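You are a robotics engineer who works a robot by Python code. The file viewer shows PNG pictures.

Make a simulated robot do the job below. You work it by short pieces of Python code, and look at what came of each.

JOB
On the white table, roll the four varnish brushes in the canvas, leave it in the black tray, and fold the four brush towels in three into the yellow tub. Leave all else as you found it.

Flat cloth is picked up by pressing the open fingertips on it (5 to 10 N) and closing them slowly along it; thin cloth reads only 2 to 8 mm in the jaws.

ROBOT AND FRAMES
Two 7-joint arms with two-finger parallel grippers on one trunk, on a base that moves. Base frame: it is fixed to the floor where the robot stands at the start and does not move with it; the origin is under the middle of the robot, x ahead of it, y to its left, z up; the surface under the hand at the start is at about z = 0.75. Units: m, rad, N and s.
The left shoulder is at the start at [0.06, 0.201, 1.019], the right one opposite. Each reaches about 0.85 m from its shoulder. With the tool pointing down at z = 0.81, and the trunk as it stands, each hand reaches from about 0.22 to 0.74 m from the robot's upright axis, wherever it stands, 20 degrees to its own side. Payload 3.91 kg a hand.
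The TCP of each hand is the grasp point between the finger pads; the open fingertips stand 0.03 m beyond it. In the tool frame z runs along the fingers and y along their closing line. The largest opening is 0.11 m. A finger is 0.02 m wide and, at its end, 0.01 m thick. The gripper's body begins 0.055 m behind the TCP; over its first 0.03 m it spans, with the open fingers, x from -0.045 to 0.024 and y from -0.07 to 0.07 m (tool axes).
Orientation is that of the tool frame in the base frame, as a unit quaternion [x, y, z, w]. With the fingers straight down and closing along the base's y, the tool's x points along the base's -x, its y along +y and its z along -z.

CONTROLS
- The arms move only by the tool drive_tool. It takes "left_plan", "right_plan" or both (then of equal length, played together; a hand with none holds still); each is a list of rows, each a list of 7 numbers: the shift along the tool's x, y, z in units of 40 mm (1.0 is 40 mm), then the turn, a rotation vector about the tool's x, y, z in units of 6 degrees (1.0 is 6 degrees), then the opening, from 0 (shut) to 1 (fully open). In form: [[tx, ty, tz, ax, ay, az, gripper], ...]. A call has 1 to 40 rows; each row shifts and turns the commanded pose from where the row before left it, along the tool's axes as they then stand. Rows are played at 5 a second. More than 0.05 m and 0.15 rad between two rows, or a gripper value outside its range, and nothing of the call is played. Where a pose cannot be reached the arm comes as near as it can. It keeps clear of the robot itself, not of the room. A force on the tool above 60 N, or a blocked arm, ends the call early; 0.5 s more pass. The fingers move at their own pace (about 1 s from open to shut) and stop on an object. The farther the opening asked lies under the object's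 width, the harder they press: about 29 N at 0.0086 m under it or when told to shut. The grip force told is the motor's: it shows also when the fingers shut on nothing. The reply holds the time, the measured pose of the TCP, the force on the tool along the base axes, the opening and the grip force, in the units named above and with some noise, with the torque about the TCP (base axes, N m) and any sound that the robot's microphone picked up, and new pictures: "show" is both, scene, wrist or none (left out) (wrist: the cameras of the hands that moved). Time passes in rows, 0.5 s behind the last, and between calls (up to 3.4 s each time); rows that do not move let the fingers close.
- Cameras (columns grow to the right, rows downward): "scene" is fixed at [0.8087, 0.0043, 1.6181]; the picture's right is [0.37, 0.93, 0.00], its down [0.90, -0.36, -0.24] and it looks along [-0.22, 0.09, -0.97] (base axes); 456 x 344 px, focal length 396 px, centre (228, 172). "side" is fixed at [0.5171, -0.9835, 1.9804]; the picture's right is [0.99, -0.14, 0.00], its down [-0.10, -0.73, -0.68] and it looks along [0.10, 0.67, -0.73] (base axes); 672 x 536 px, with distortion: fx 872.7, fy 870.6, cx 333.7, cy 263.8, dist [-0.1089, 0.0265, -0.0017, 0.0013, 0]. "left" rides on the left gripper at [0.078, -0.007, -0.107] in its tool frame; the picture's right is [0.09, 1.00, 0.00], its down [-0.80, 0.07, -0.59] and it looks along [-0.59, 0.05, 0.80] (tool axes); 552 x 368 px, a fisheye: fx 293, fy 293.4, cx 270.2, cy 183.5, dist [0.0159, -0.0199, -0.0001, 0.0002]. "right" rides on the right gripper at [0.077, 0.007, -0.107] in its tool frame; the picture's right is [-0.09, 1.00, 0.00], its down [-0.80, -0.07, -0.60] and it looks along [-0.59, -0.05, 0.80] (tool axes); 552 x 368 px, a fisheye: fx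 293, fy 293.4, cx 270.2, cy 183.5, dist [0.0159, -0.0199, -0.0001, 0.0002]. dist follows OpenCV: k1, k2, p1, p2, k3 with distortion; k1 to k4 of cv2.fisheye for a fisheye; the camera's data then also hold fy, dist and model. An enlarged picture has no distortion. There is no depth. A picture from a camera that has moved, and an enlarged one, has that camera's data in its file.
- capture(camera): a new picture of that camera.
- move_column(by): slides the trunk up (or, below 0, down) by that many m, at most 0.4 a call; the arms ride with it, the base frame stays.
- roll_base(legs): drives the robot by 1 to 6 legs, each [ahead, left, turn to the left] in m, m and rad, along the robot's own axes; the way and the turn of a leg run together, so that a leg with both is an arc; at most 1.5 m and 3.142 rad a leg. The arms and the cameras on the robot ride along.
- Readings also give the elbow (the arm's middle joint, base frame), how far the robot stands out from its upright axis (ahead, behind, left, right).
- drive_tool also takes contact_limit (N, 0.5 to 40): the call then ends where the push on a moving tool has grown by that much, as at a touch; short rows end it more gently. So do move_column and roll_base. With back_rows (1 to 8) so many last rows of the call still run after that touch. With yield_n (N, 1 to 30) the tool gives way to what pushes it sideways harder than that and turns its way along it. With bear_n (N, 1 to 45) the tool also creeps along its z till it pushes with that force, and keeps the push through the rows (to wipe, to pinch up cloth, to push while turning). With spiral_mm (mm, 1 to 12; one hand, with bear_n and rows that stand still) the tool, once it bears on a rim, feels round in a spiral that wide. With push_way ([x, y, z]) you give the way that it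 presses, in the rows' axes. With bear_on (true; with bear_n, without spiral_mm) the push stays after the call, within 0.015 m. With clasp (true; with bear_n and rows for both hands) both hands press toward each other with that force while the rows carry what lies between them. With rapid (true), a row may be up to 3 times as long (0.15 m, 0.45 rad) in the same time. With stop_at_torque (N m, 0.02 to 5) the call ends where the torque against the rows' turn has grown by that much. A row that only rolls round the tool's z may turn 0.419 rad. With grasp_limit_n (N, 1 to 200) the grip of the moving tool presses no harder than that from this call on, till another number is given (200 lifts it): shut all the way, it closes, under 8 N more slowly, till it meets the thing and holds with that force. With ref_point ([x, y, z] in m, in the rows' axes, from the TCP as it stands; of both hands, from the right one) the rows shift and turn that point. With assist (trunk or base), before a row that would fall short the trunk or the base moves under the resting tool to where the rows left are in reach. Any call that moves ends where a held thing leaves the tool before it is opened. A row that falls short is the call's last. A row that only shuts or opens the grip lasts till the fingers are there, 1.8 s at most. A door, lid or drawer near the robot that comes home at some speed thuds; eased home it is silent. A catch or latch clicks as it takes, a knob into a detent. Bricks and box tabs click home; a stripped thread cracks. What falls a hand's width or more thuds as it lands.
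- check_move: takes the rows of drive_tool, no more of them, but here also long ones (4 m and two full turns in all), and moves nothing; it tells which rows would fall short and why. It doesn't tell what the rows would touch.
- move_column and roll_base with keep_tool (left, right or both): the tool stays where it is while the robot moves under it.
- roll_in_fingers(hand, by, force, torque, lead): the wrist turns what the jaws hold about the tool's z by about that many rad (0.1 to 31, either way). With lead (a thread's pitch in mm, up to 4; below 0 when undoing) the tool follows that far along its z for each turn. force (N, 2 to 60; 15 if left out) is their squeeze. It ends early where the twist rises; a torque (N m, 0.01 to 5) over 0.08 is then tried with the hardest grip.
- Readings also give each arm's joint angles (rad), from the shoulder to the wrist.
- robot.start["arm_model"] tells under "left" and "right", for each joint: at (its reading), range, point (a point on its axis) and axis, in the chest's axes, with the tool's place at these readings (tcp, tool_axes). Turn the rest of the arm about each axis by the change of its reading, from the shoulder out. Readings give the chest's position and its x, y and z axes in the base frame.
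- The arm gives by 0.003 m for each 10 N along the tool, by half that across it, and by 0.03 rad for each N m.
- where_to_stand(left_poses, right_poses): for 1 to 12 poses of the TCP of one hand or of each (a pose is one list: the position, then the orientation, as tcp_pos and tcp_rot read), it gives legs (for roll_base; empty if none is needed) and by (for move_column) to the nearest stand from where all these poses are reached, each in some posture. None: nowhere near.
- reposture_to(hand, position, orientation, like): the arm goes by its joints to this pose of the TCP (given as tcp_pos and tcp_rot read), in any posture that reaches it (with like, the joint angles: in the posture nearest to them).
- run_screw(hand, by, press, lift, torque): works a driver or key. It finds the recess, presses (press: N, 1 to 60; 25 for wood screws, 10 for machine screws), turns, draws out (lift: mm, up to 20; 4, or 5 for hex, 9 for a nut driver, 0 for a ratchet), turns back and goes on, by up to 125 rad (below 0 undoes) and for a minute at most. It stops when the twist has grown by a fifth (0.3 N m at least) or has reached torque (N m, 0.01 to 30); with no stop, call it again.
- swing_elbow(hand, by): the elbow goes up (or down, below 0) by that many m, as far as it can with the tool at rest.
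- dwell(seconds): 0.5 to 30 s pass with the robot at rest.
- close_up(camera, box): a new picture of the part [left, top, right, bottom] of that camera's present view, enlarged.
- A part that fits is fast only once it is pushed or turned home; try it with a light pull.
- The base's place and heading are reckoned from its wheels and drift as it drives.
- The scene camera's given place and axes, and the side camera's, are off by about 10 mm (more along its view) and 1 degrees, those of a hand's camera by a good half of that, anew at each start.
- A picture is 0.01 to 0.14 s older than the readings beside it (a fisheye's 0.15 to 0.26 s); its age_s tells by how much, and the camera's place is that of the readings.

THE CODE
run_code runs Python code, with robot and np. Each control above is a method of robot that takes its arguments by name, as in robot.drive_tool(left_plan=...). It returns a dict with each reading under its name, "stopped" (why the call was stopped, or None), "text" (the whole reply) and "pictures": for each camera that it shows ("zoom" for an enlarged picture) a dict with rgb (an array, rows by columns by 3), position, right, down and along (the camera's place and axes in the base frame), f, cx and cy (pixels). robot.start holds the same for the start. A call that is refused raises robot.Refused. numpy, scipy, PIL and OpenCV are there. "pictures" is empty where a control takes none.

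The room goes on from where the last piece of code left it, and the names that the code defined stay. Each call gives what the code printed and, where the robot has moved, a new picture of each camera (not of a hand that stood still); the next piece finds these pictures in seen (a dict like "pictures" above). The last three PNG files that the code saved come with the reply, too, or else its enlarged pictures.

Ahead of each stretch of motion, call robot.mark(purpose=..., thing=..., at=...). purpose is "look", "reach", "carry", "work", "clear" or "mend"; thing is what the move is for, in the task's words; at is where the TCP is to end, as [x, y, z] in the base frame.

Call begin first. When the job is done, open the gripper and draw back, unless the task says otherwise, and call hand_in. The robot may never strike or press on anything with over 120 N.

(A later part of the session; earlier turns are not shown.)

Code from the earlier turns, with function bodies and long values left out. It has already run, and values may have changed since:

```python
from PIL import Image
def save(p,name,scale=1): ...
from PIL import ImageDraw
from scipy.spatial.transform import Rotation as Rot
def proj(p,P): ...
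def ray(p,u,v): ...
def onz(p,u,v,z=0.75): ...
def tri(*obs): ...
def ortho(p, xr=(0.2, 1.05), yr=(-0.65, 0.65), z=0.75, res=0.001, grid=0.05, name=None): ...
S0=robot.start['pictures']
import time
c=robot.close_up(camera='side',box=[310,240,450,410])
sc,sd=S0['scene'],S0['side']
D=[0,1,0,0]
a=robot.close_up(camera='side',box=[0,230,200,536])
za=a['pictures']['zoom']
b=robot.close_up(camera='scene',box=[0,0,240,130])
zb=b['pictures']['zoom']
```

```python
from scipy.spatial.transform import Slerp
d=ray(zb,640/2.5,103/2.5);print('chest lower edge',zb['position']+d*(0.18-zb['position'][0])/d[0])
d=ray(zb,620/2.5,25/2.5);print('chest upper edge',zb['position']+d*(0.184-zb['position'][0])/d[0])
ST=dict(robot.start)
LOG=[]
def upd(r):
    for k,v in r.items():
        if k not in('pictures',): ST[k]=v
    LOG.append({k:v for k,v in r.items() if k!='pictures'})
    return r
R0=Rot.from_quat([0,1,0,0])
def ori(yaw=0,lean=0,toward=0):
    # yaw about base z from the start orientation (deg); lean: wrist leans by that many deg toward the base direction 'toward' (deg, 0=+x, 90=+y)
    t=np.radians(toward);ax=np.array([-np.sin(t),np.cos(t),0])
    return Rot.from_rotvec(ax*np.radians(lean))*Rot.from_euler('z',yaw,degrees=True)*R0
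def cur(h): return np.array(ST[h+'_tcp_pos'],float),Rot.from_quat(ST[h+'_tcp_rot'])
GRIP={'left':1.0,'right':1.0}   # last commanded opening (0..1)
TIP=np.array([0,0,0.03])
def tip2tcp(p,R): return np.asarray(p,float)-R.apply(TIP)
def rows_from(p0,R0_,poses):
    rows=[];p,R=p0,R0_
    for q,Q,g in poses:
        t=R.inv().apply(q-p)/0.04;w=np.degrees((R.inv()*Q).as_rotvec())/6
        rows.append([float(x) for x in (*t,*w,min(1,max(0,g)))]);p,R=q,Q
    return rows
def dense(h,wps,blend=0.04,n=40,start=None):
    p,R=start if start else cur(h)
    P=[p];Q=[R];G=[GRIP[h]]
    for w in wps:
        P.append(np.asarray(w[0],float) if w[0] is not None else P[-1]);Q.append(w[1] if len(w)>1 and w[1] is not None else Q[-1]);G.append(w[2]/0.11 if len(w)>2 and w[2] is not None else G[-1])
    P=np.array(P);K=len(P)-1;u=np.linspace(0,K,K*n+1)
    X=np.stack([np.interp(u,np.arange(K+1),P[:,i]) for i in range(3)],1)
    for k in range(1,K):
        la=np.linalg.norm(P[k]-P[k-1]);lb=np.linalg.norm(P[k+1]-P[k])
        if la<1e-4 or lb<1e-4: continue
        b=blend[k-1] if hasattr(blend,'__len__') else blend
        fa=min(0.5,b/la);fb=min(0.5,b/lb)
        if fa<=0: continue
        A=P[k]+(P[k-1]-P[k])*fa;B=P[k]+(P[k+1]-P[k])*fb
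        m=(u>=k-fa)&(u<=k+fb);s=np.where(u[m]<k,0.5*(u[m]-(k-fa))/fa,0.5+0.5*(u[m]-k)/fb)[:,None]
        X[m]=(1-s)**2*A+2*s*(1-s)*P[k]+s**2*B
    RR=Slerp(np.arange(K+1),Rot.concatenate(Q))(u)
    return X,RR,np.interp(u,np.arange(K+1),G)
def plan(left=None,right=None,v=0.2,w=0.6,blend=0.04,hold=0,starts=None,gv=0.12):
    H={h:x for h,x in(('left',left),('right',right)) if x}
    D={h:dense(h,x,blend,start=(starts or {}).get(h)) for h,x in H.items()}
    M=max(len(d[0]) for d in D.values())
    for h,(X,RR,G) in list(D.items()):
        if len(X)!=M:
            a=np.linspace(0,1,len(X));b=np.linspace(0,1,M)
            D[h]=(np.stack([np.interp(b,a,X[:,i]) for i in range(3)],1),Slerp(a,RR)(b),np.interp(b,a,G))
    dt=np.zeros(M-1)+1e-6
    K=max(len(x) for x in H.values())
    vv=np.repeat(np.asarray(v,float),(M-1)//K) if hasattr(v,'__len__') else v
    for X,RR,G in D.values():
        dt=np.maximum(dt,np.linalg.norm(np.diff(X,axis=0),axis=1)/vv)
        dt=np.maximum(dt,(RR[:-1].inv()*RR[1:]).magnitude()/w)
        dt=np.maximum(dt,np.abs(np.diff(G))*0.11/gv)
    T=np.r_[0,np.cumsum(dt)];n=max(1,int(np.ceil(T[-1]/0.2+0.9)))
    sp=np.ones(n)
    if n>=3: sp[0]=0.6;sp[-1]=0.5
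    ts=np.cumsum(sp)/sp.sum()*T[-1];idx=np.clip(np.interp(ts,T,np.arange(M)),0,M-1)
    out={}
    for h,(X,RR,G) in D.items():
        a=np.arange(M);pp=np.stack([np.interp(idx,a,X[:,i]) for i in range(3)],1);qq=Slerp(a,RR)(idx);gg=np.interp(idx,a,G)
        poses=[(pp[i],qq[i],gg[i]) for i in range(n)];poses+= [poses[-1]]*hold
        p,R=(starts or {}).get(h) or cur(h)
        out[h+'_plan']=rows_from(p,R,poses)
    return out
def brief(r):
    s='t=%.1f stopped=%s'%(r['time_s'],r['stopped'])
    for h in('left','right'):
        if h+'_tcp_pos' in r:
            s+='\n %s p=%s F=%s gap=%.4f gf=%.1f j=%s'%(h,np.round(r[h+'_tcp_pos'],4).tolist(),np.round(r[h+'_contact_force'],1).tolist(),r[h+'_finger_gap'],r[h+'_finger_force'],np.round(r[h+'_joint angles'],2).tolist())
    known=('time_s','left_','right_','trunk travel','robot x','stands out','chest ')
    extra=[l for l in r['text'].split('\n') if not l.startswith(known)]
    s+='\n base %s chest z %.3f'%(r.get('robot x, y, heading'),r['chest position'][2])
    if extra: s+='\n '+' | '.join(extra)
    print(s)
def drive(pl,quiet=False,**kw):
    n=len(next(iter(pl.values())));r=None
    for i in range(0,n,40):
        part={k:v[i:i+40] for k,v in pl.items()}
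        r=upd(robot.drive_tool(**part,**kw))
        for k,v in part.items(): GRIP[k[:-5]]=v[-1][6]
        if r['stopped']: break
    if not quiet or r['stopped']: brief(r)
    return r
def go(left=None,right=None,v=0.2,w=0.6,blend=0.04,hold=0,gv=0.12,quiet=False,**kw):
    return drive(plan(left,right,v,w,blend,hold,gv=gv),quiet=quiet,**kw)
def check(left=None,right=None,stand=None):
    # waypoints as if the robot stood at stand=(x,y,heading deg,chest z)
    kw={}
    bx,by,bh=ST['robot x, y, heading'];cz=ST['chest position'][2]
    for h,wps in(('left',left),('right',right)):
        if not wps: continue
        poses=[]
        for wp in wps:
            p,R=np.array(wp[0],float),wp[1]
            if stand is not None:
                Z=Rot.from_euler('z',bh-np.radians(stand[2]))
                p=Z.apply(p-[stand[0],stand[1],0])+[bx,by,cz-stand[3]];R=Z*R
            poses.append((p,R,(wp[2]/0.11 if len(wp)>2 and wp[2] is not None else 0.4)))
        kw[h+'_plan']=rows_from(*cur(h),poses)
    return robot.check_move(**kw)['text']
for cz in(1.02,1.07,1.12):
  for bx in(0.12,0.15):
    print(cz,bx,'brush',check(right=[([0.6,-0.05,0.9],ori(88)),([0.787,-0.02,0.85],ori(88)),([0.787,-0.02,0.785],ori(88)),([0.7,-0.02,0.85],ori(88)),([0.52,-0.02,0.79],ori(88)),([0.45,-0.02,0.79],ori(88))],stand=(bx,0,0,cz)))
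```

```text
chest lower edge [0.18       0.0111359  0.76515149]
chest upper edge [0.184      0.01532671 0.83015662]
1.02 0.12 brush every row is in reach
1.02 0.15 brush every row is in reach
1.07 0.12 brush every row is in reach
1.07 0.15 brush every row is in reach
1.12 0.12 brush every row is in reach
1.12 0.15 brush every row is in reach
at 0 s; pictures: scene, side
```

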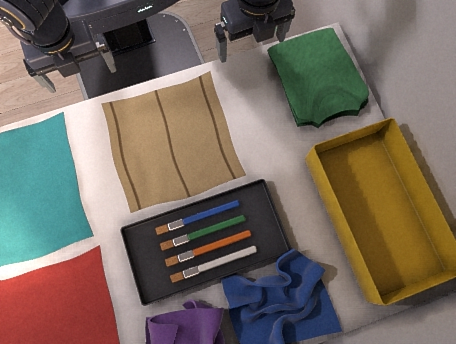

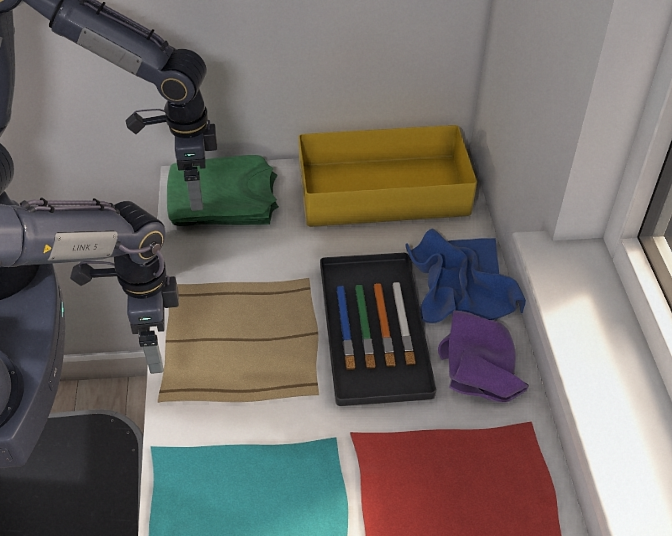

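```python
for bx in(0.06,0.08,0.10):
    print(bx,'brush',check(right=[([0.6,-0.05,0.9],ori(88)),([0.787,-0.02,0.85],ori(88)),([0.787,-0.02,0.785],ori(88))],stand=(bx,0,0,1.02))[:300])
def both(x,z,lean,dy=0.065):
    return ((tip2tcp([x,dy,z],ori(-90,lean)),ori(-90,lean)),(tip2tcp([x,-dy,z],ori(90,lean)),ori(90,lean)))
def seqcheck(seq,stand):
    L=[both(*s)[0] for s in seq];Rr=[both(*s)[1] for s in seq]
    return check(L,Rr,stand)[:400]
for cz in (1.02,1.11):
  for bx in(0.0,0.05,0.11):
    print(cz,bx,'away  ',seqcheck([(0.4,0.85,0),(0.37,0.753,0),(0.42,0.83,30),(0.5,0.76,45),(0.46,0.80,-10),(0.46,0.755,-35),(0.5,0.76,0),(0.53,0.76,45),(0.53,0.755,-35),(0.58,0.755,45)],(bx,0,0,cz)))
    print(cz,bx,'toward',seqcheck([(0.5,0.85,0),(0.6,0.753,0),(0.55,0.83,-30),(0.48,0.76,-45),(0.52,0.80,10),(0.52,0.755,35),(0.5,0.76,0),(0.48,0.76,-45),(0.48,0.755,35),(0.44,0.755,-45)],(bx,0,0,cz)))
```

```text
0.06 brush right hand would fall short: row 2, 3 (row 2: joint 4 at its end (1 is at the shoulder); short by 0.043 m and 0.0 rad; no clear posture reaches the last pose from here; it does with the base 0.1 m ahead and 0.0 to the left; it does with the tool turned by [-0.017, -0.524, 0.0] rad about the base axe
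0.08 brush right hand would fall short: row 2, 3 (row 2: joint 4 at its end (1 is at the shoulder); short by 0.023 m and 0.0 rad; no clear posture reaches the last pose from here; it does with the base 0.1 m ahead and 0.0 to the left; it does with the tool turned by [-0.017, -0.524, 0.0] rad about the base axe
0.1 brush every row is in reach
1.02 0.0 away   left hand would fall short: row 8, 9, 10 (row 8: joint 6 at its end (1 is at the shoulder); short by 0.004 m and 0.052 rad; no clear posture reaches the last pose from here; it does with the base 0.2 m ahead and 0.0 to the left; with assist the robot looks for a place from which the rows are in reach)
right hand would fall short: row 8, 9, 10 (row 8: joint 6 at its end (1 is at the shoulder); shor
1.02 0.0 toward every row is in reach
1.02 0.05 away   left hand would fall short: row 10 (row 10: joint 6 at its end (1 is at the shoulder); short by 0.004 m and 0.052 rad; no clear posture reaches the last pose from here; it does with the base 0.1 m ahead and 0.0 to the left; it does with the tool turned by [0.0, -0.524, 0.0] rad about the base axes; with assist the robot looks for a place from which the rows are in reach)
right hand would fall shor
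1.02 0.05 toward left hand would fall short: row 8 (row 8: the arm would meet the other arm; short by 0.004 m and 0.07 rad; another posture of the arm reaches the last pose; with assist the robot looks for a place from which the rows are in reach)
1.02 0.11 away   every row is in reach
1.02 0.11 toward left hand would fall short: row 10 (row 10: the arm would meet the robot's body; short by 0.004 m and 0.07 rad; the last pose is in reach with the trunk moved by -0.05 m; with assist the robot looks for a place from which the rows are in reach)
1.11 0.0 away   left hand would fall short: row 8, 10 (row 8: joint 4 at its end (1 is at the shoulder); short by 0.007 m and 0.105 rad; no clear posture reaches the last pose from here; it does with the base 0.1 m ahead and 0.0 to the left and the trunk moved by -0.15; with assist the robot looks for a place from which the rows are in reach)
right hand would fall short: row 8, 10 (row 8: the arm is stretched; sh
1.11 0.0 toward left hand would fall short: row 10 (row 10: the arm would meet the other arm; short by 0.004 m and 0.087 rad; another posture of the arm reaches the last pose; with assist the robot looks for a place from which the rows are in reach)
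1.11 0.05 away   left hand would fall short: row 10 (row 10: joint 4 at its end (1 is at the shoulder); short by 0.008 m and 0.122 rad; no clear posture reaches the last pose from here; it does with the base 0.1 m ahead and 0.0 to the left; it does with the tool turned by [0.0, -0.524, 0.0] rad about the base axes; with assist the robot looks for a place from which the rows are in reach)
right hand would fall shor
1.11 0.05 toward every row is in reach
1.11 0.11 away   left hand would fall short: row 6 (row 6: the arm would meet the robot's body; short by 0.004 m and 0.035 rad; another posture of the arm reaches the last pose; with assist the robot looks for a place from which the rows are in reach)
right hand would fall short: row 6 (row 6: the arm would meet the robot's body; short by 0.004 m and 0.035 rad; another posture of the arm reaches the last pose; wit
1.11 0.11 toward left hand would fall short: row 4, 8, 10 (row 4: the arm would meet the robot's body; short by 0.022 m and 0.052 rad; the last pose is in reach with the trunk moved by -0.1 m; with assist the robot looks for a place from which the rows are in reach)
right hand would fall short: row 4, 8, 10 (row 4: the arm would meet the robot's body; short by 0.013 m and 0.035 rad; the last pose is in reach with
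at 0 s; pictures: scene, side
```

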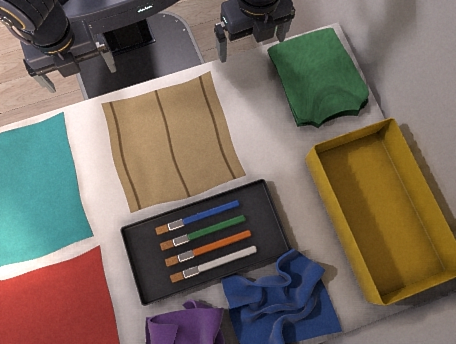

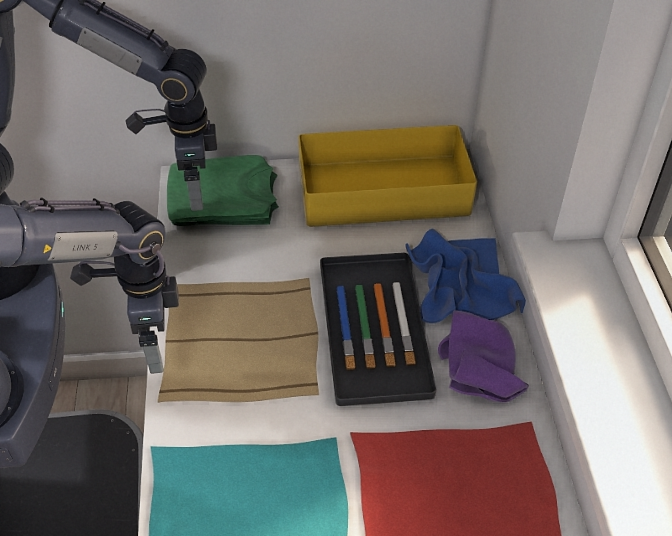

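```python
def tool_pts(h,gap=None,pose=None):
    p,R=pose or cur(h);g=(gap if gap is not None else ST[h+'_finger_gap'])/2
    out={}
    for s in(-1,1):
        for sx in(-1,1):
            for o in(0,1):
                out[(s,sx,o)]=p+R.apply([sx*0.01,s*(g+0.01*o),0.03])
    return out
def zoom(cam,P,half=30):
    base=robot.capture(camera=cam)['pictures'][cam] if cam in('left','right') else S0[cam]
    u,v=proj(base,P);H,W=base['rgb'].shape[:2];hw=half*W/H
    u=min(max(u,hw),W-hw);v=min(max(v,half),H-half)
    return robot.close_up(camera=cam,box=[int(u-hw),int(v-half),int(u+hw),int(v+half)])['pictures']['zoom']
def overlay(p,pts,scale=1,col=(255,0,0),lines=None):
    im=Image.fromarray(p['rgb']).resize((int(p['rgb'].shape[1]*scale),int(p['rgb'].shape[0]*scale)),Image.LANCZOS);d=ImageDraw.Draw(im)
    for P in pts:
        u,v=(proj(p,P)+0.5)*scale-0.5;d.ellipse([u-1.5,v-1.5,u+1.5,v+1.5],fill=col)
    return im
def tile(ims,cols):
    w=max(i.width for i in ims);h=max(i.height for i in ims);rows=(len(ims)+cols-1)//cols
    T=Image.new('RGB',(w*cols,h*rows))
    for k,i in enumerate(ims): T.paste(i,((k%cols)*w,(k//cols)*h))
    return T
Z0={}
for cam in('scene','side'):
    for h in('left','right'):
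        p,R=cur(h);Z0[cam,h]=zoom(cam,p+R.apply(TIP),half=45)
tile([overlay(Z0['scene',h],tool_pts(h).values(),1.5) for h in('left','right')],2).save('z1.png')
tile([overlay(Z0['side',h],tool_pts(h).values(),1) for h in('left','right')],2).save('z2.png')
tile([overlay(S0[h],tool_pts(h).values(),2) for h in('left','right')],1).save('z3.png')
```

```text
at 0 s; pictures: z1.png, z2.png, z3.png
```

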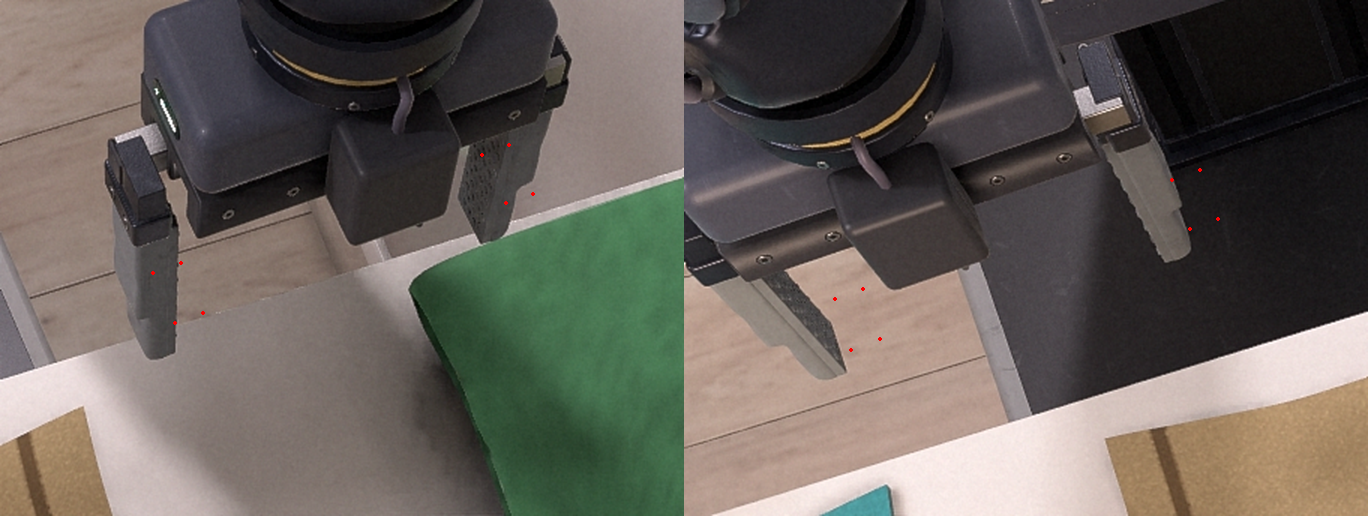

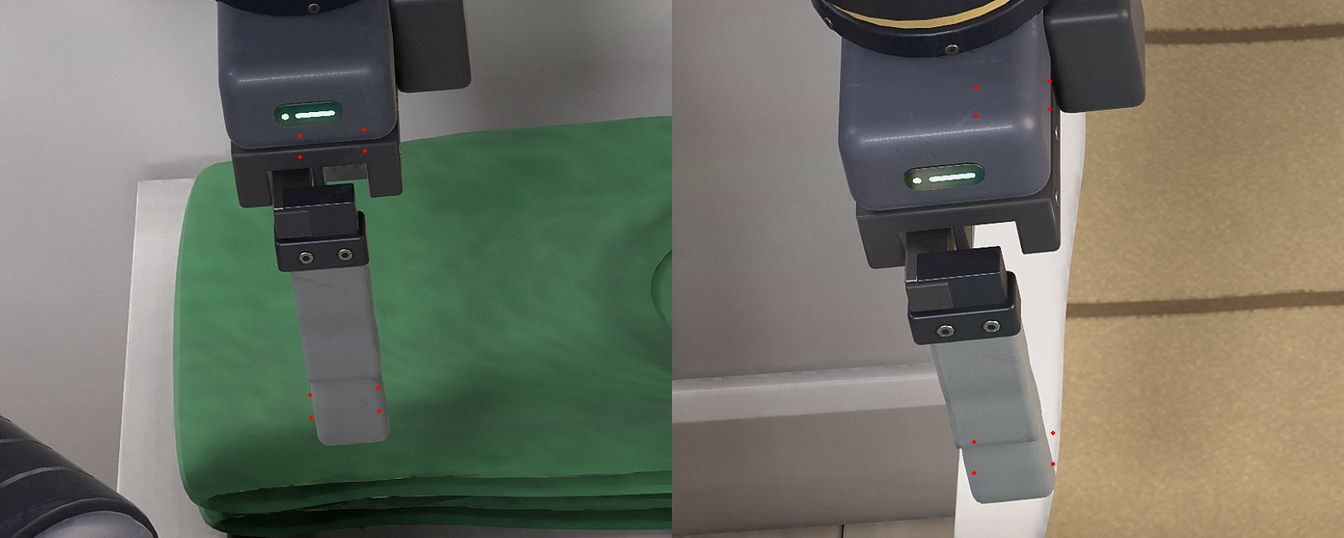

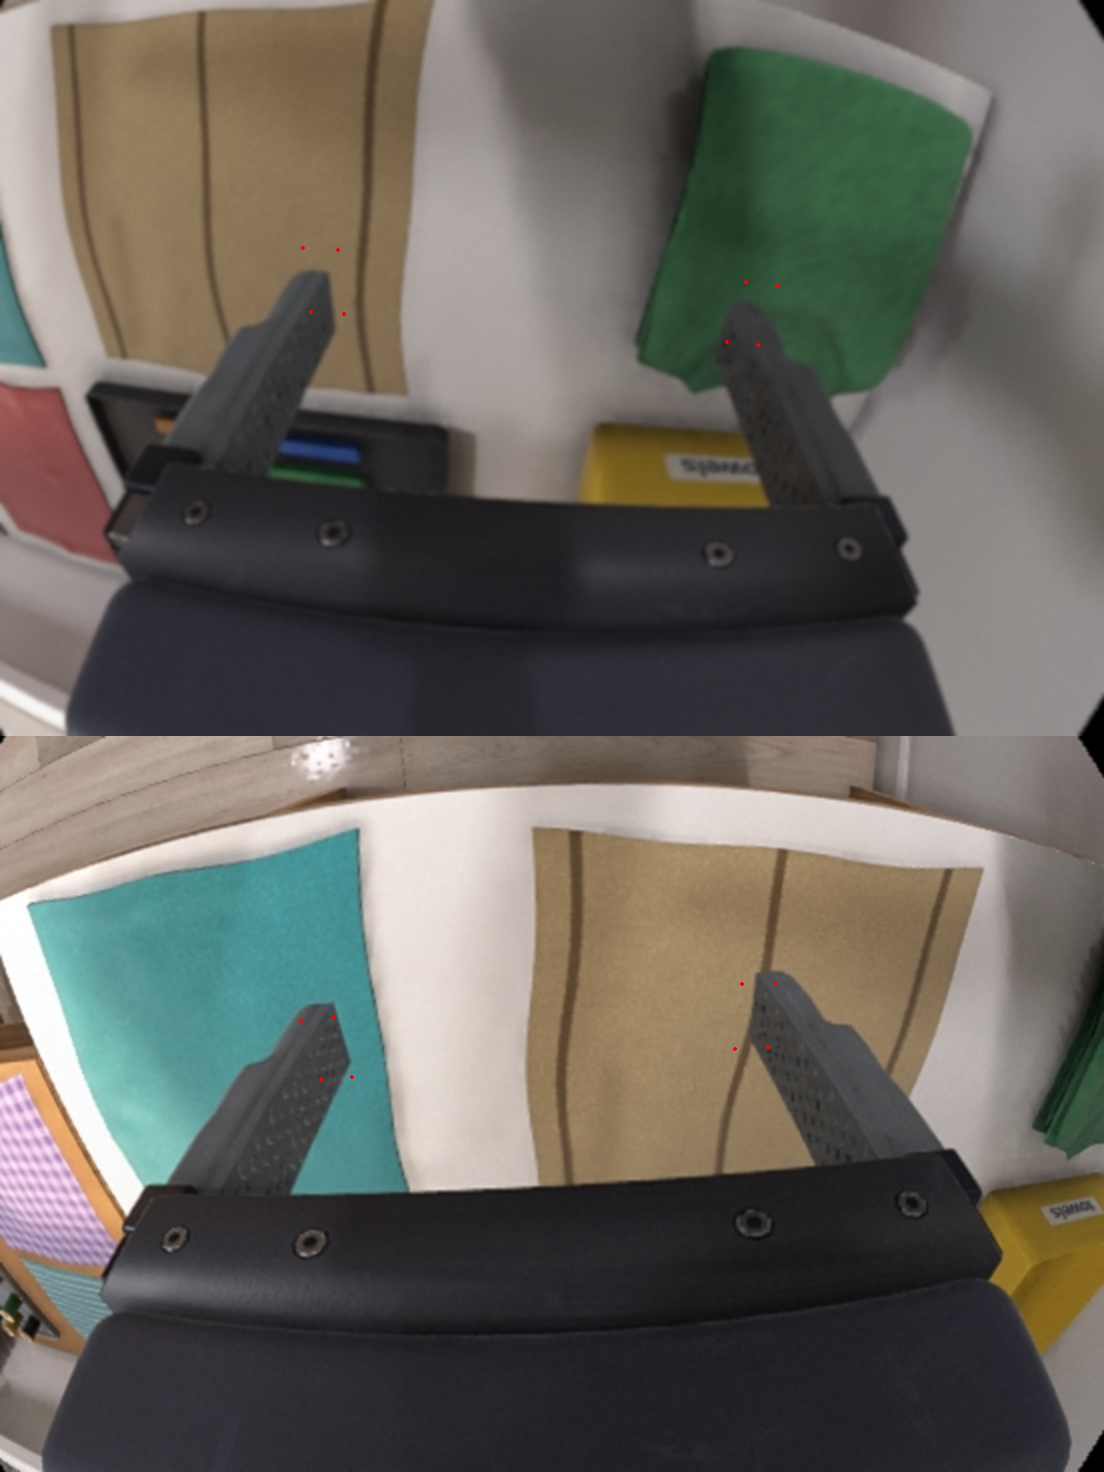

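```python
from scipy.optimize import least_squares
CAL={c:np.zeros(6) for c in('scene','side','left','right')}
DRIFT=np.zeros(3)  # true -> odometry frame (x,y,yaw), applied to the fixed cameras
def fix(p,cam,cal=None,drift=None):
    c=(cal or CAL)[cam];q=dict(p);B=np.stack([p['right'],p['down'],p['along']],1)
    U,_,Vt=np.linalg.svd(B);B=U@Vt
    pos=p['position']+B@c[:3];B=B@Rot.from_rotvec(c[3:]).as_matrix()
    if cam in('scene','side'):
        dr=DRIFT if drift is None else drift
        Z=Rot.from_euler('z',dr[2]).as_matrix();C=np.array([0.6,0,0]);pos=Z@(pos-C)+C+[dr[0],dr[1],0];B=Z@B
    q['position']=pos;q['right'],q['down'],q['along']=B.T;return q
TL,TR=tool_pts('left'),tool_pts('right')
KN=[] # known points: cam, picture, point, u, v, sigma px
def kn(cam,p,P,U,V,s,ox=0,oy=0,sg=2): KN.append((cam,p,P,(U-ox)/s,(V-oy)/s,sg/s))
for k,U,V in(((-1,-1,0),176,352),((-1,-1,1),148,361),((1,-1,0),484,244),((1,-1,1),507,236)): kn('scene',Z0['scene','left'],TL[k],U,V,1.5,sg=4)
for k,U,V in(((-1,-1,0),847,374),((-1,-1,1),820,382),((1,-1,0),1168,264),((1,-1,1),1194,254)): kn('scene',Z0['scene','right'],TR[k],U,V,1.5,684,sg=4)
for k,U,V in(((-1,1,1),317,447),((-1,-1,1),390,440)): kn('side',Z0['side','left'],TL[k],U,V,1,sg=4)
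for k,U,V in(((-1,1,1),975,504),((-1,-1,1),1056,496)): kn('side',Z0['side','right'],TR[k],U,V,1,672,sg=4)
for k,U,V in(((-1,1,0),329,272),((-1,1,1),297,270),((-1,-1,0),335,331),((1,1,0),731,302),((1,1,1),763,304),((1,-1,0),716,358)): kn('left',S0['left'],TL[k],U,V,2,sg=4)
for k,U,V in(((-1,1,0),334,267),((-1,1,1),301,269),((-1,-1,0),351,327),((1,1,0),757,235),((1,1,1),789,234),((1,-1,0),749,300)): kn('right',S0['right'],TR[k],U,V,2,sg=4)
FE={} # table features: name -> list of (cam, picture, u, v, sigma)
SC={'scene':2.5,'side':2,'left':2,'right':2}
def fe(name,**o):
    for c,(U,V) in o.items(): FE.setdefault(name,[]).append((c,S0[c],U/SC[c],V/SC[c],0.8))
fe('cnr',scene=(254,258),side=(316,803),right=(532,91),left=(51,26))
fe('cnl',scene=(527,177),right=(983,132))
fe('cfr',scene=(328,531),side=(637,789),left=(107,357))
fe('cfl',scene=(614,437),side=(617,556),left=(409,394))
fe('smn',scene=(390,227),right=(782,113),left=(201,12))
fe('smf',scene=(472,491),side=(636,666))
fe('tnl',scene=(159,280),side=(301,893),right=(359,92))
fe('tfl',scene=(233,589),side=(673,875),left=(46,366))
fe('rnl',scene=(249,613),side=(700,864),left=(59,389))
fe('tab',scene=(848,56),side=(322,333),left=(993,90))
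def solve_cal(ztab=None):
    cams=list(CAL);names=list(FE)
    x0=np.r_[np.concatenate([CAL[c] for c in cams]),0.752,np.concatenate([onz(FE[n][0][1],*FE[n][0][2:4])[:2] for n in names])]
    def f(x):
        cal={c:x[6*i:6*i+6] for i,c in enumerate(cams)};r=[]
        for c in cams:
            s=np.array([.007,.007,.015,.012,.012,.012]) if c in('scene','side') else np.array([.004,.004,.005,.008,.008,.008])
            r+=list(cal[c]/s)
        r.append((x[24]-(ztab or 0.752))/(0.001 if ztab else 0.005))
        for c,p,P,u,v,s in KN: r+=list((proj(fix(p,c,cal,np.zeros(3)),P)-[u,v])/s)
        for i,n in enumerate(names):
            for c,p,u,v,s in FE[n]: r+=list((proj(fix(p,c,cal,np.zeros(3)),[*x[25+2*i:27+2*i],x[24]])-[u,v])/s)
        return np.array(r)
    s=least_squares(f,x0,loss='soft_l1',x_scale=0.01)
    for i,c in enumerate(cams): CAL[c]=s.x[6*i:6*i+6];print(c,np.round(CAL[c][:3]*1000,1),np.round(np.degrees(CAL[c][3:]),2))
    print('z',s.x[24],'rms',np.sqrt(np.mean(s.fun**2)),'max',np.abs(s.fun).max())
    return {n:s.x[25+2*i:27+2*i] for i,n in enumerate(names)}
F0=solve_cal();print({k:np.round(v,4).tolist() for k,v in F0.items()})
_ortho=ortho
def ortho(p,*a,**k):
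    q=dict(p);q['cx']=p['cx']-0.5;q['cy']=p['cy']-0.5;return _ortho(q,*a,**k)
zs=fix(robot.close_up(camera='scene',box=[115,175,300,310])['pictures']['zoom'],'scene')
zd=fix(robot.close_up(camera='side',box=[310,240,450,410])['pictures']['zoom'],'side')
ortho(zs,(0.62,0.84),(-0.2,0.2),z=0.762,res=0.0004,grid=0.02,name='o1.png');ortho(zd,(0.62,0.84),(-0.2,0.2),z=0.762,res=0.0004,grid=0.02,name='o2.png')
```

```text
scene [ 0.9 -3.1  3. ] [ 0.76  0.63 -0.24]
side [0.8 0.4 5.8] [ 0.39 -0.14 -0.26]
left [ 4.1 -5.  -3.7] [-0.03 -0.39  0.26]
right [-1.5  3.   5.1] [ 0.06 -0.17 -0.21]
z 0.7508953348123819 rms 0.4678858601791858 max 1.419497069277682
{'cnr': [0.3381, -0.1152], 'cnl': [0.3537, 0.1539], 'cfr': [0.6087, -0.1337], 'cfl': [0.6222, 0.134], 'smn': [0.3534, 0.0138], 'smf': [0.6234, -0.0025], 'tnl': [0.3263, -0.2025], 'tfl': [0.6266, -0.224], 'rnl': [0.6509, -0.217], 'tab': [0.3431, 0.5014]}
at 0 s; pictures: o1.png, o2.png
```

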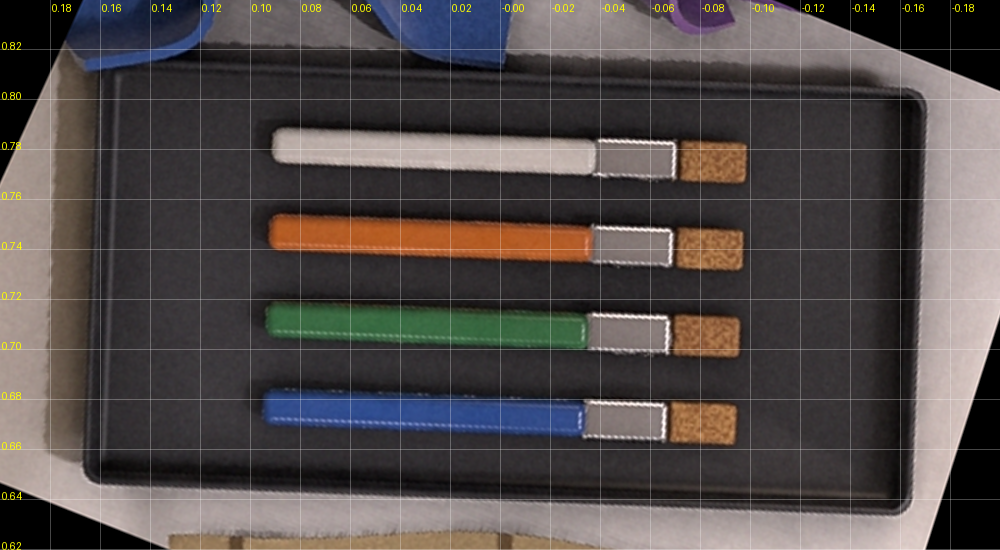

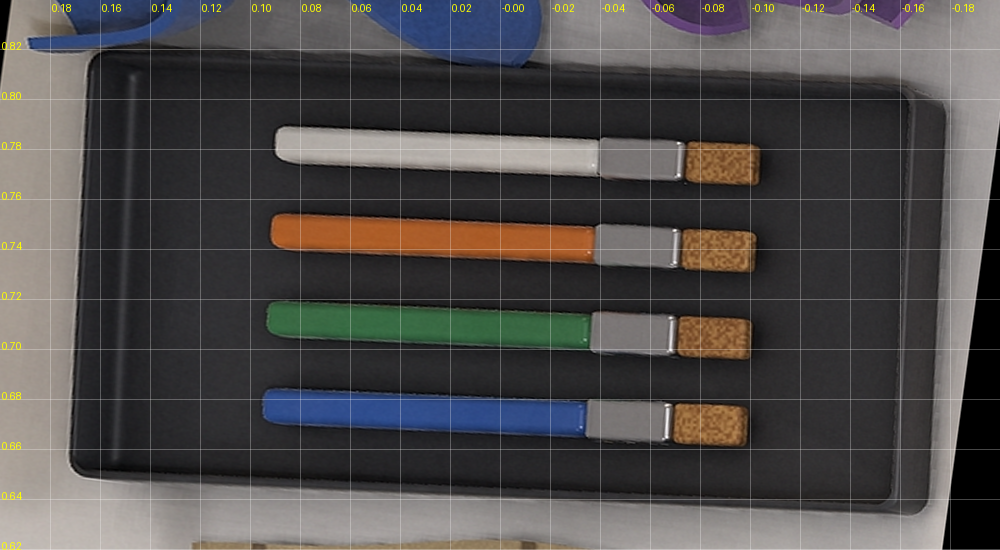

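```python
t0=time.time()
robot.mark(purpose='reach',thing='varnish brushes',at=[0.6905,-0.005,0.785])
r=upd(robot.roll_base(legs=[[0.105,0,0]]));brief(r);print(time.time()-t0)
RB=ori(90-1.9)
r=go(right=[([0.62,-0.03,0.91],ori(62),0.075),([0.6905,-0.005,0.87],RB,0.058),([0.6905,-0.005,0.825],RB,0.058)],v=0.2,w=0.7)
print(time.time()-t0)
```

```text
t=1.5 stopped=None
 left p=[0.5382, 0.2131, 0.9678] F=[0.3, 0.2, 0.1] gap=0.1100 gf=0.0 j=[-0.11, 0.34, 0.0, 1.81, -0.4, 1.07, 0.32]
 right p=[0.4656, -0.1108, 0.942] F=[0.1, 0.0, 0.0] gap=0.1100 gf=0.1 j=[-0.28, 0.34, 0.15, 2.05, -0.46, 0.96, 0.73]
 base [0.1027, -0.0007, 0.004] chest z 1.018
1.0864338874816895
t=5.3 stopped=None
 left p=[0.5375, 0.2134, 0.9681] F=[0.6, 0.0, -0.1] gap=0.1100 gf=0.1 j=[-0.11, 0.34, 0.0, 1.81, -0.4, 1.07, 0.32]
 right p=[0.6891, -0.0055, 0.8265] F=[0.0, 0.2, -0.1] gap=0.0590 gf=0.0 j=[-0.17, 1.18, 0.36, 1.08, -0.74, 1.16, -0.81]
 base [0.1027, -0.0007, 0.004] chest z 1.018
 right joints allow a turn about the tool's z of: [4.538, -2.269]
3.2869577407836914
at 5 s; pictures: scene, right, left, side
```

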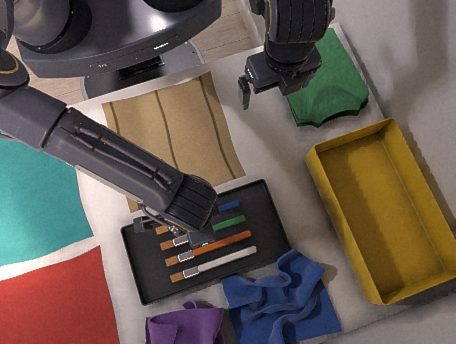

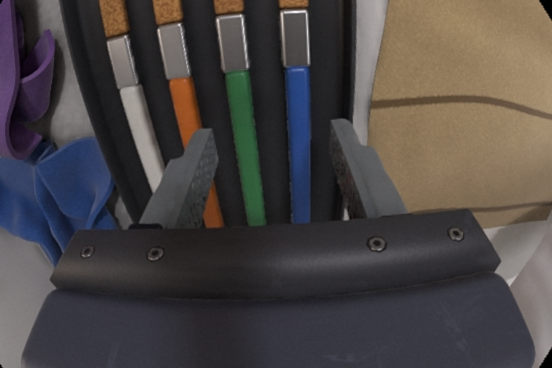

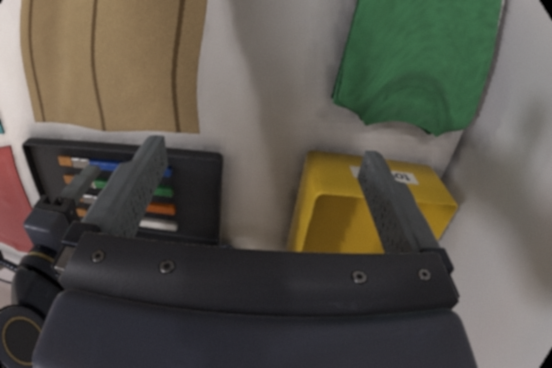

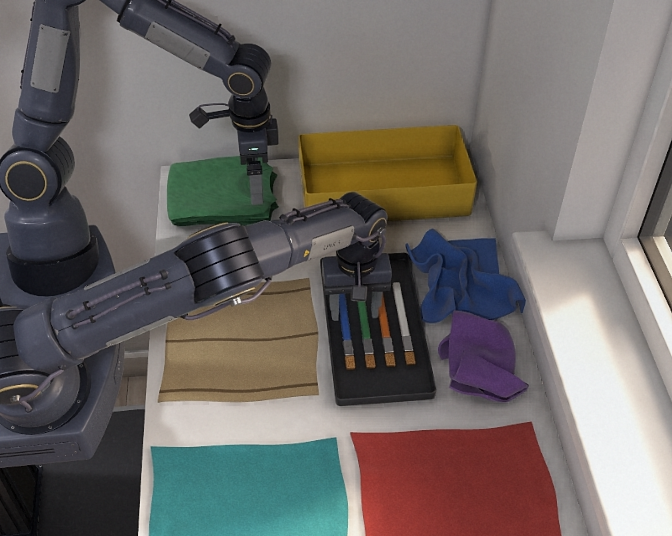

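```python
def cap(cam): return fix(robot.capture(camera=cam)['pictures'][cam],cam)
def cu(cam,box): return fix(robot.close_up(camera=cam,box=[int(b) for b in box])['pictures']['zoom'],cam)
pr=fix(seen['right'],'right')
ortho(pr,(0.62,0.84),(-0.2,0.2),z=0.762,res=0.0004,grid=0.02,name='o1.png')
overlay(pr,list(tool_pts('right').values())+[v-[0,0,0.04] for v in tool_pts('right').values()],2).save('o2.png')
print(Rot.from_quat(ST['right_tcp_rot']).as_matrix().round(3))
```

```text
[[-0.034 -0.999 -0.003]
 [-0.999  0.034  0.   ]
 [ 0.     0.003 -1.   ]]
at 5 s; pictures: o1.png, o2.png
```

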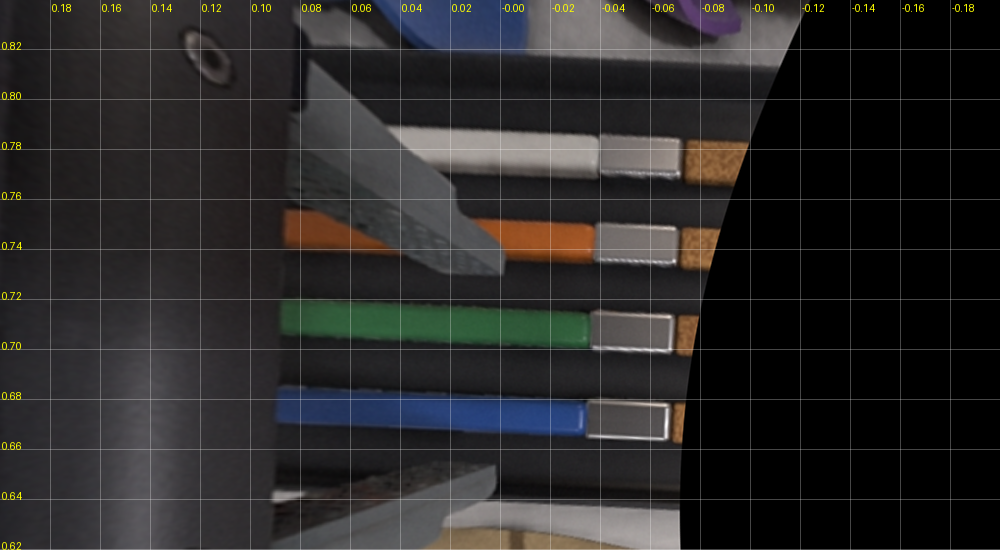

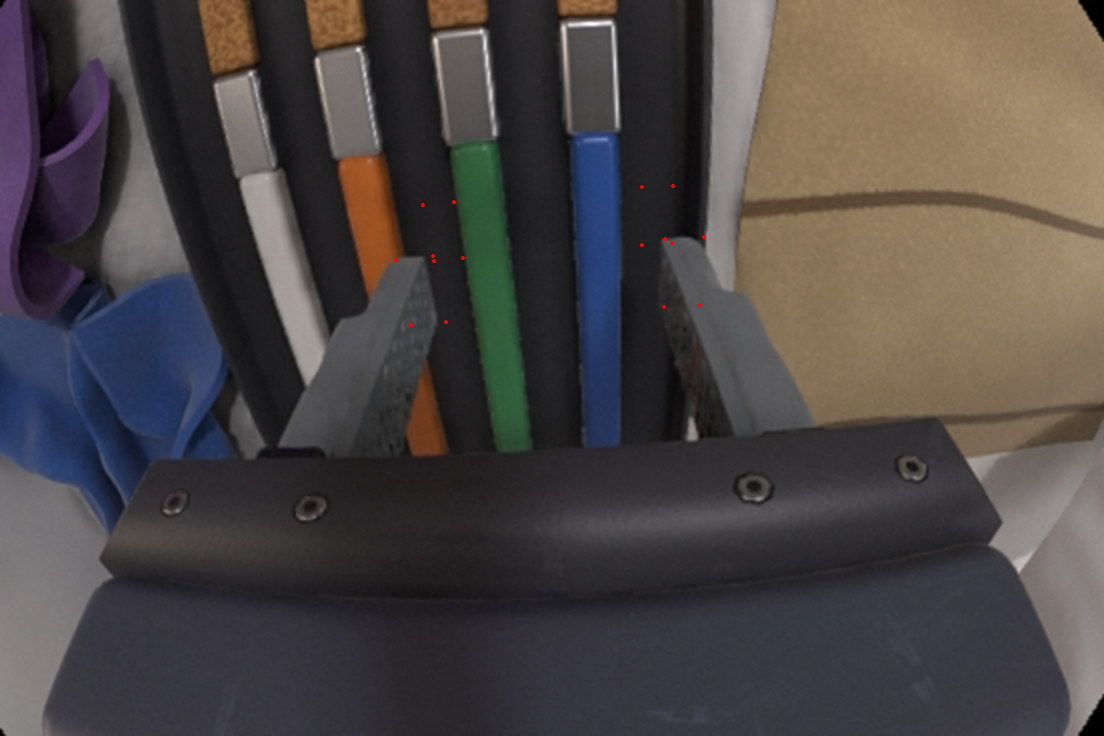

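```python
r=go(right=[([0.691,-0.005,0.778],RB,0.058)],v=0.025,contact_limit=4)
p,R=cur('right')
if p[2]<0.789:
    ZTRAY=p[2]
    r=go(right=[([0.691,-0.005,p[2]+0.0012],RB,0.056),(None,None,0.030),(None,None,0.0)],gv=0.05,grasp_limit_n=14,hold=2)
```

```text
t=8.0 stopped=stopped in row 11 (right hand): the force on the tool changed by as much as was asked; the commanded pose now lies on the row's line, as far along as the tool got
 left p=[0.5377, 0.2135, 0.968] F=[0.2, 0.1, 0.4] gap=0.1100 gf=0.0 j=[-0.11, 0.34, 0.0, 1.81, -0.4, 1.07, 0.32]
 right p=[0.6911, -0.0045, 0.7851] F=[0.4, 0.0, 0.7] gap=0.0590 gf=0.1 j=[-0.15, 1.26, 0.36, 1.07, -0.78, 1.1, -0.79]
 base [0.1027, -0.0007, 0.004] chest z 1.018
 right joints allow a turn about the tool's z of: [4.538, -2.269] | stopped in row 11 (right hand): the force on the tool changed by as much as was asked; the commanded pose now lies on the row's line, as far along as the tool got
t=29.9 stopped=None
 left p=[0.5376, 0.2134, 0.968] F=[0.3, 0.0, 0.1] gap=0.1100 gf=0.1 j=[-0.12, 0.34, 0.0, 1.81, -0.4, 1.07, 0.32]
 right p=[0.6906, -0.0053, 0.7865] F=[0.0, 0.1, -0.4] gap=0.0296 gf=12.1 j=[-0.15, 1.25, 0.36, 1.07, -0.78, 1.1, -0.8]
 base [0.1027, -0.0007, 0.004] chest z 1.018
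 right joints allow a turn about the tool's z of: [4.538, -2.269]
at 30 s; pictures: scene, right, side
```

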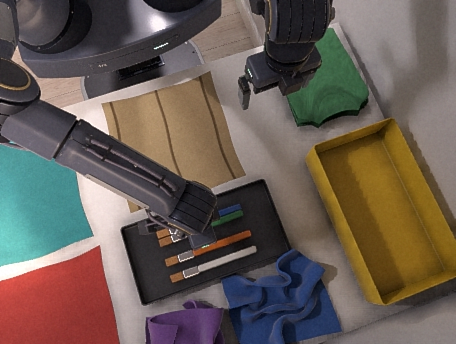

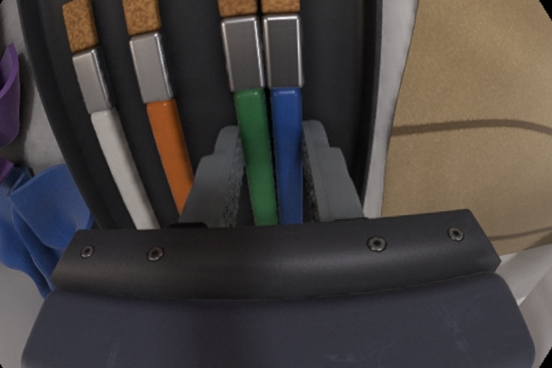

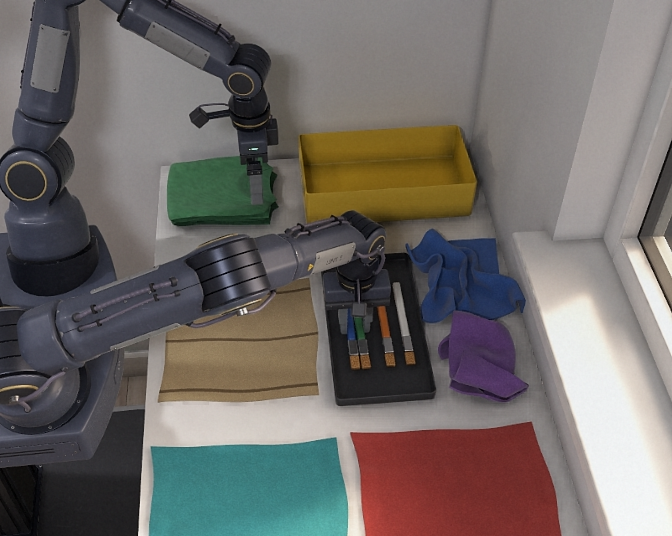

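```python
RC=ori(90-3.3)
BX,BY=0.457,0.0085
robot.mark(purpose='carry',thing='varnish brushes',at=[BX,BY,0.783])
r=go(right=[([0.688,-0.005,0.835],RB,0),([BX+0.03,BY,0.835],RC,0),([BX,BY,0.815],RC,0),([BX,BY,0.791],RC,0)],v=[0.1,0.2,0.12,0.07],blend=0.03)
if not r['stopped'] and r['right_finger_gap']>0.025:
    r=go(right=[([BX,BY,0.777],RC,0)],v=0.02,contact_limit=3)
```

```text
t=32.8 stopped=None
 left p=[0.5375, 0.2135, 0.968] F=[0.0, 0.1, 0.3] gap=0.1100 gf=0.1 j=[-0.11, 0.34, 0.0, 1.81, -0.4, 1.07, 0.32]
 right p=[0.4575, 0.0085, 0.7907] F=[0.2, -0.1, -0.2] gap=0.0296 gf=13.5 j=[-0.36, 0.93, 0.26, 1.98, -0.91, 0.66, -0.14]
 base [0.1027, -0.0007, 0.004] chest z 1.018
 right joints allow a turn about the tool's z of: [4.887, -3.142]
t=34.2 stopped=stopped in row 5 (right hand): the force on the tool changed by as much as was asked; the commanded pose now lies on the row's line, as far along as the tool got
 left p=[0.5376, 0.2135, 0.968] F=[-0.2, 0.2, 0.3] gap=0.1100 gf=0.0 j=[-0.11, 0.34, 0.0, 1.81, -0.4, 1.07, 0.32]
 right p=[0.4572, 0.0088, 0.7824] F=[0.3, -0.1, 0.7] gap=0.0296 gf=12.4 j=[-0.36, 0.95, 0.25, 1.97, -0.92, 0.64, -0.12]
 base [0.1027, -0.0007, 0.004] chest z 1.018
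 right joints allow a turn about the tool's z of: [4.887, -3.142] | stopped in row 5 (right hand): the force on the tool changed by as much as was asked; the commanded pose now lies on the row's line, as far along as the tool got
at 34 s; pictures: scene, right, side
```

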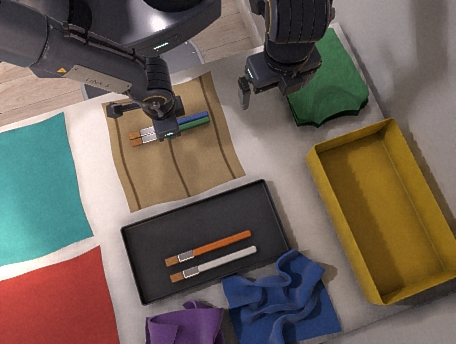

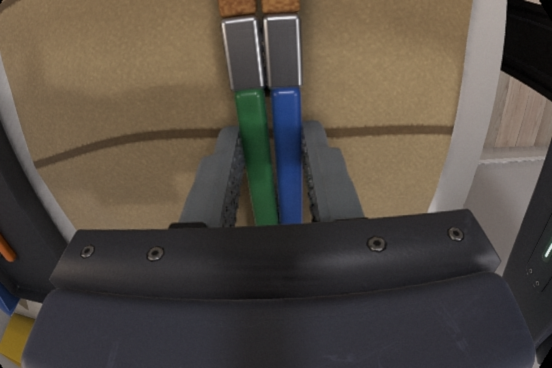

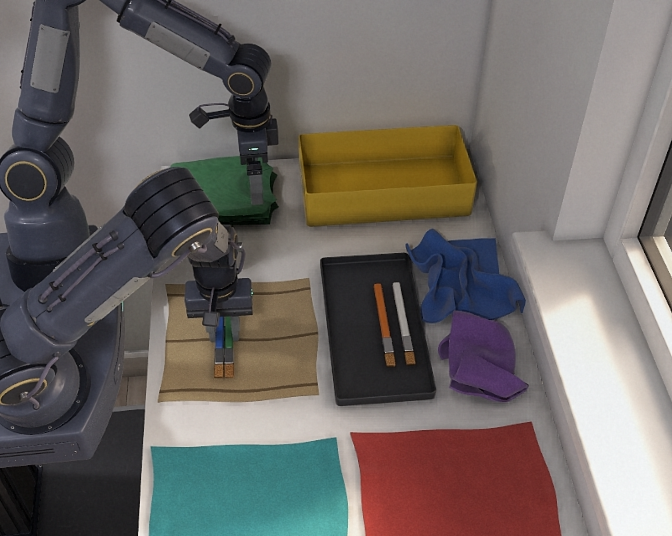

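```python
def still(g,n=1): return [[0,0,0,0,0,0,float(g/0.11)] for _ in range(n)]
def seq(*parts):
    out={}
    for p in parts:
        for k,v in p.items(): out.setdefault(k,[]).extend(v)
    return out
robot.mark(purpose='reach',thing='varnish brushes',at=[0.7608,-0.007,0.7865])
GRIP['right']=0.042/0.11
pl=seq({'right_plan':still(0.042)},plan(right=[([BX,BY,0.835],RC,0.044),([0.7608,-0.007,0.84],RB,0.058),([0.7608,-0.007,0.81],RB,0.058),([0.7608,-0.007,0.7868],RB,0.058)],v=[0.12,0.22,0.1,0.05],blend=0.025))
r=drive(pl)
pr=cap('right');ortho(pr,(0.66,0.86),(-0.14,0.14),z=0.762,res=0.0004,grid=0.02,name='o1.png')
```

```text
t=37.9 stopped=None
 left p=[0.5376, 0.2135, 0.968] F=[-0.1, 0.3, 0.1] gap=0.1100 gf=0.0 j=[-0.12, 0.33, 0.0, 1.81, -0.4, 1.07, 0.32]
 right p=[0.7607, -0.0068, 0.7862] F=[-0.1, 0.1, -0.1] gap=0.0564 gf=0.1 j=[-0.2, 1.47, 0.34, 0.55, -0.7, 1.31, -1.04]
 base [0.1027, -0.0007, 0.004] chest z 1.018
 right joints allow a turn about the tool's z of: [4.189, -1.92]
at 38 s; pictures: scene, right, side, o1.png
```

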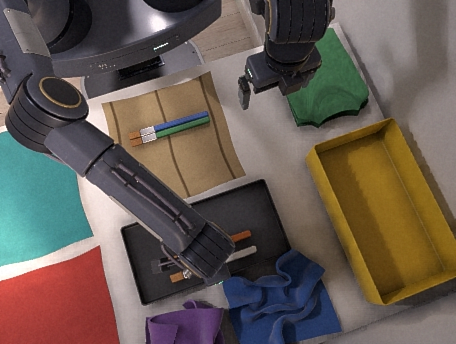

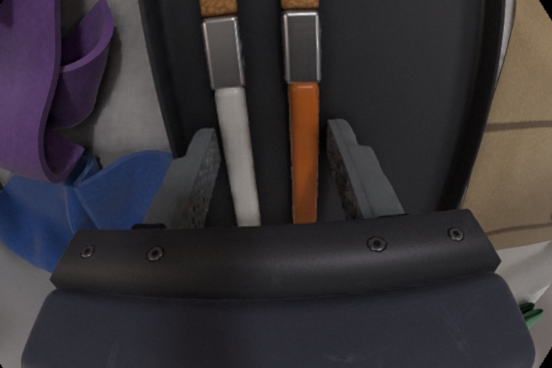

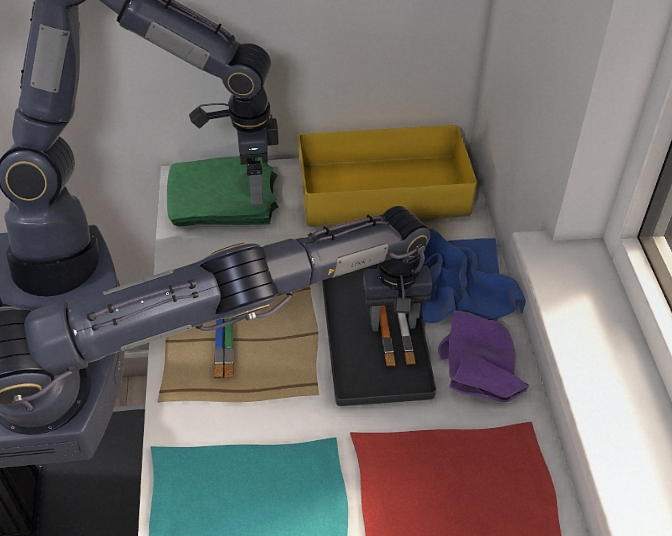

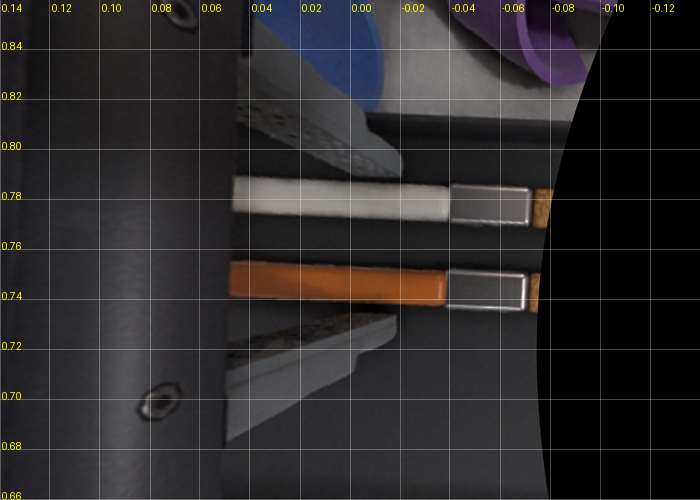

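```python
zs=cu('scene',[95,70,250,190]);ortho(zs,(0.32,0.64),(-0.16,0.18),z=0.758,res=0.0004,grid=0.02,name='o1.png')
r=drive({'right_plan':still(0.036)+still(0)+still(0)},grasp_limit_n=14)
if 0.026<r['right_finger_gap']<0.033:
    robot.mark(purpose='carry',thing='varnish brushes',at=[BX,BY,0.791])
    r=go(right=[([0.758,-0.007,0.835],RB,0),([BX+0.03,BY,0.84],RC,0),([BX,BY,0.825],RC,0),([BX,BY,0.802],RC,0)],v=[0.1,0.2,0.12,0.07],blend=0.03)
```

```text
t=44.5 stopped=None
 left p=[0.5376, 0.2135, 0.968] F=[0.3, 0.1, 0.0] gap=0.1100 gf=0.1 j=[-0.12, 0.33, 0.0, 1.81, -0.4, 1.07, 0.32]
 right p=[0.7609, -0.007, 0.7862] F=[0.0, 0.1, -0.1] gap=0.0296 gf=14.4 j=[-0.2, 1.47, 0.34, 0.55, -0.7, 1.31, -1.04]
 base [0.1027, -0.0007, 0.004] chest z 1.018
 right joints allow a turn about the tool's z of: [4.189, -1.92]
t=47.5 stopped=None
 left p=[0.5376, 0.2134, 0.968] F=[0.4, 0.1, 0.1] gap=0.1100 gf=0.0 j=[-0.11, 0.34, 0.0, 1.81, -0.4, 1.07, 0.32]
 right p=[0.4563, 0.0092, 0.8019] F=[-0.1, 0.1, -0.2] gap=0.0296 gf=14.0 j=[-0.36, 0.9, 0.27, 1.98, -0.88, 0.69, -0.14]
 base [0.1027, -0.0007, 0.004] chest z 1.019
 right joints allow a turn about the tool's z of: [4.887, -3.142]
at 47 s; pictures: scene, right, side, o1.png
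```

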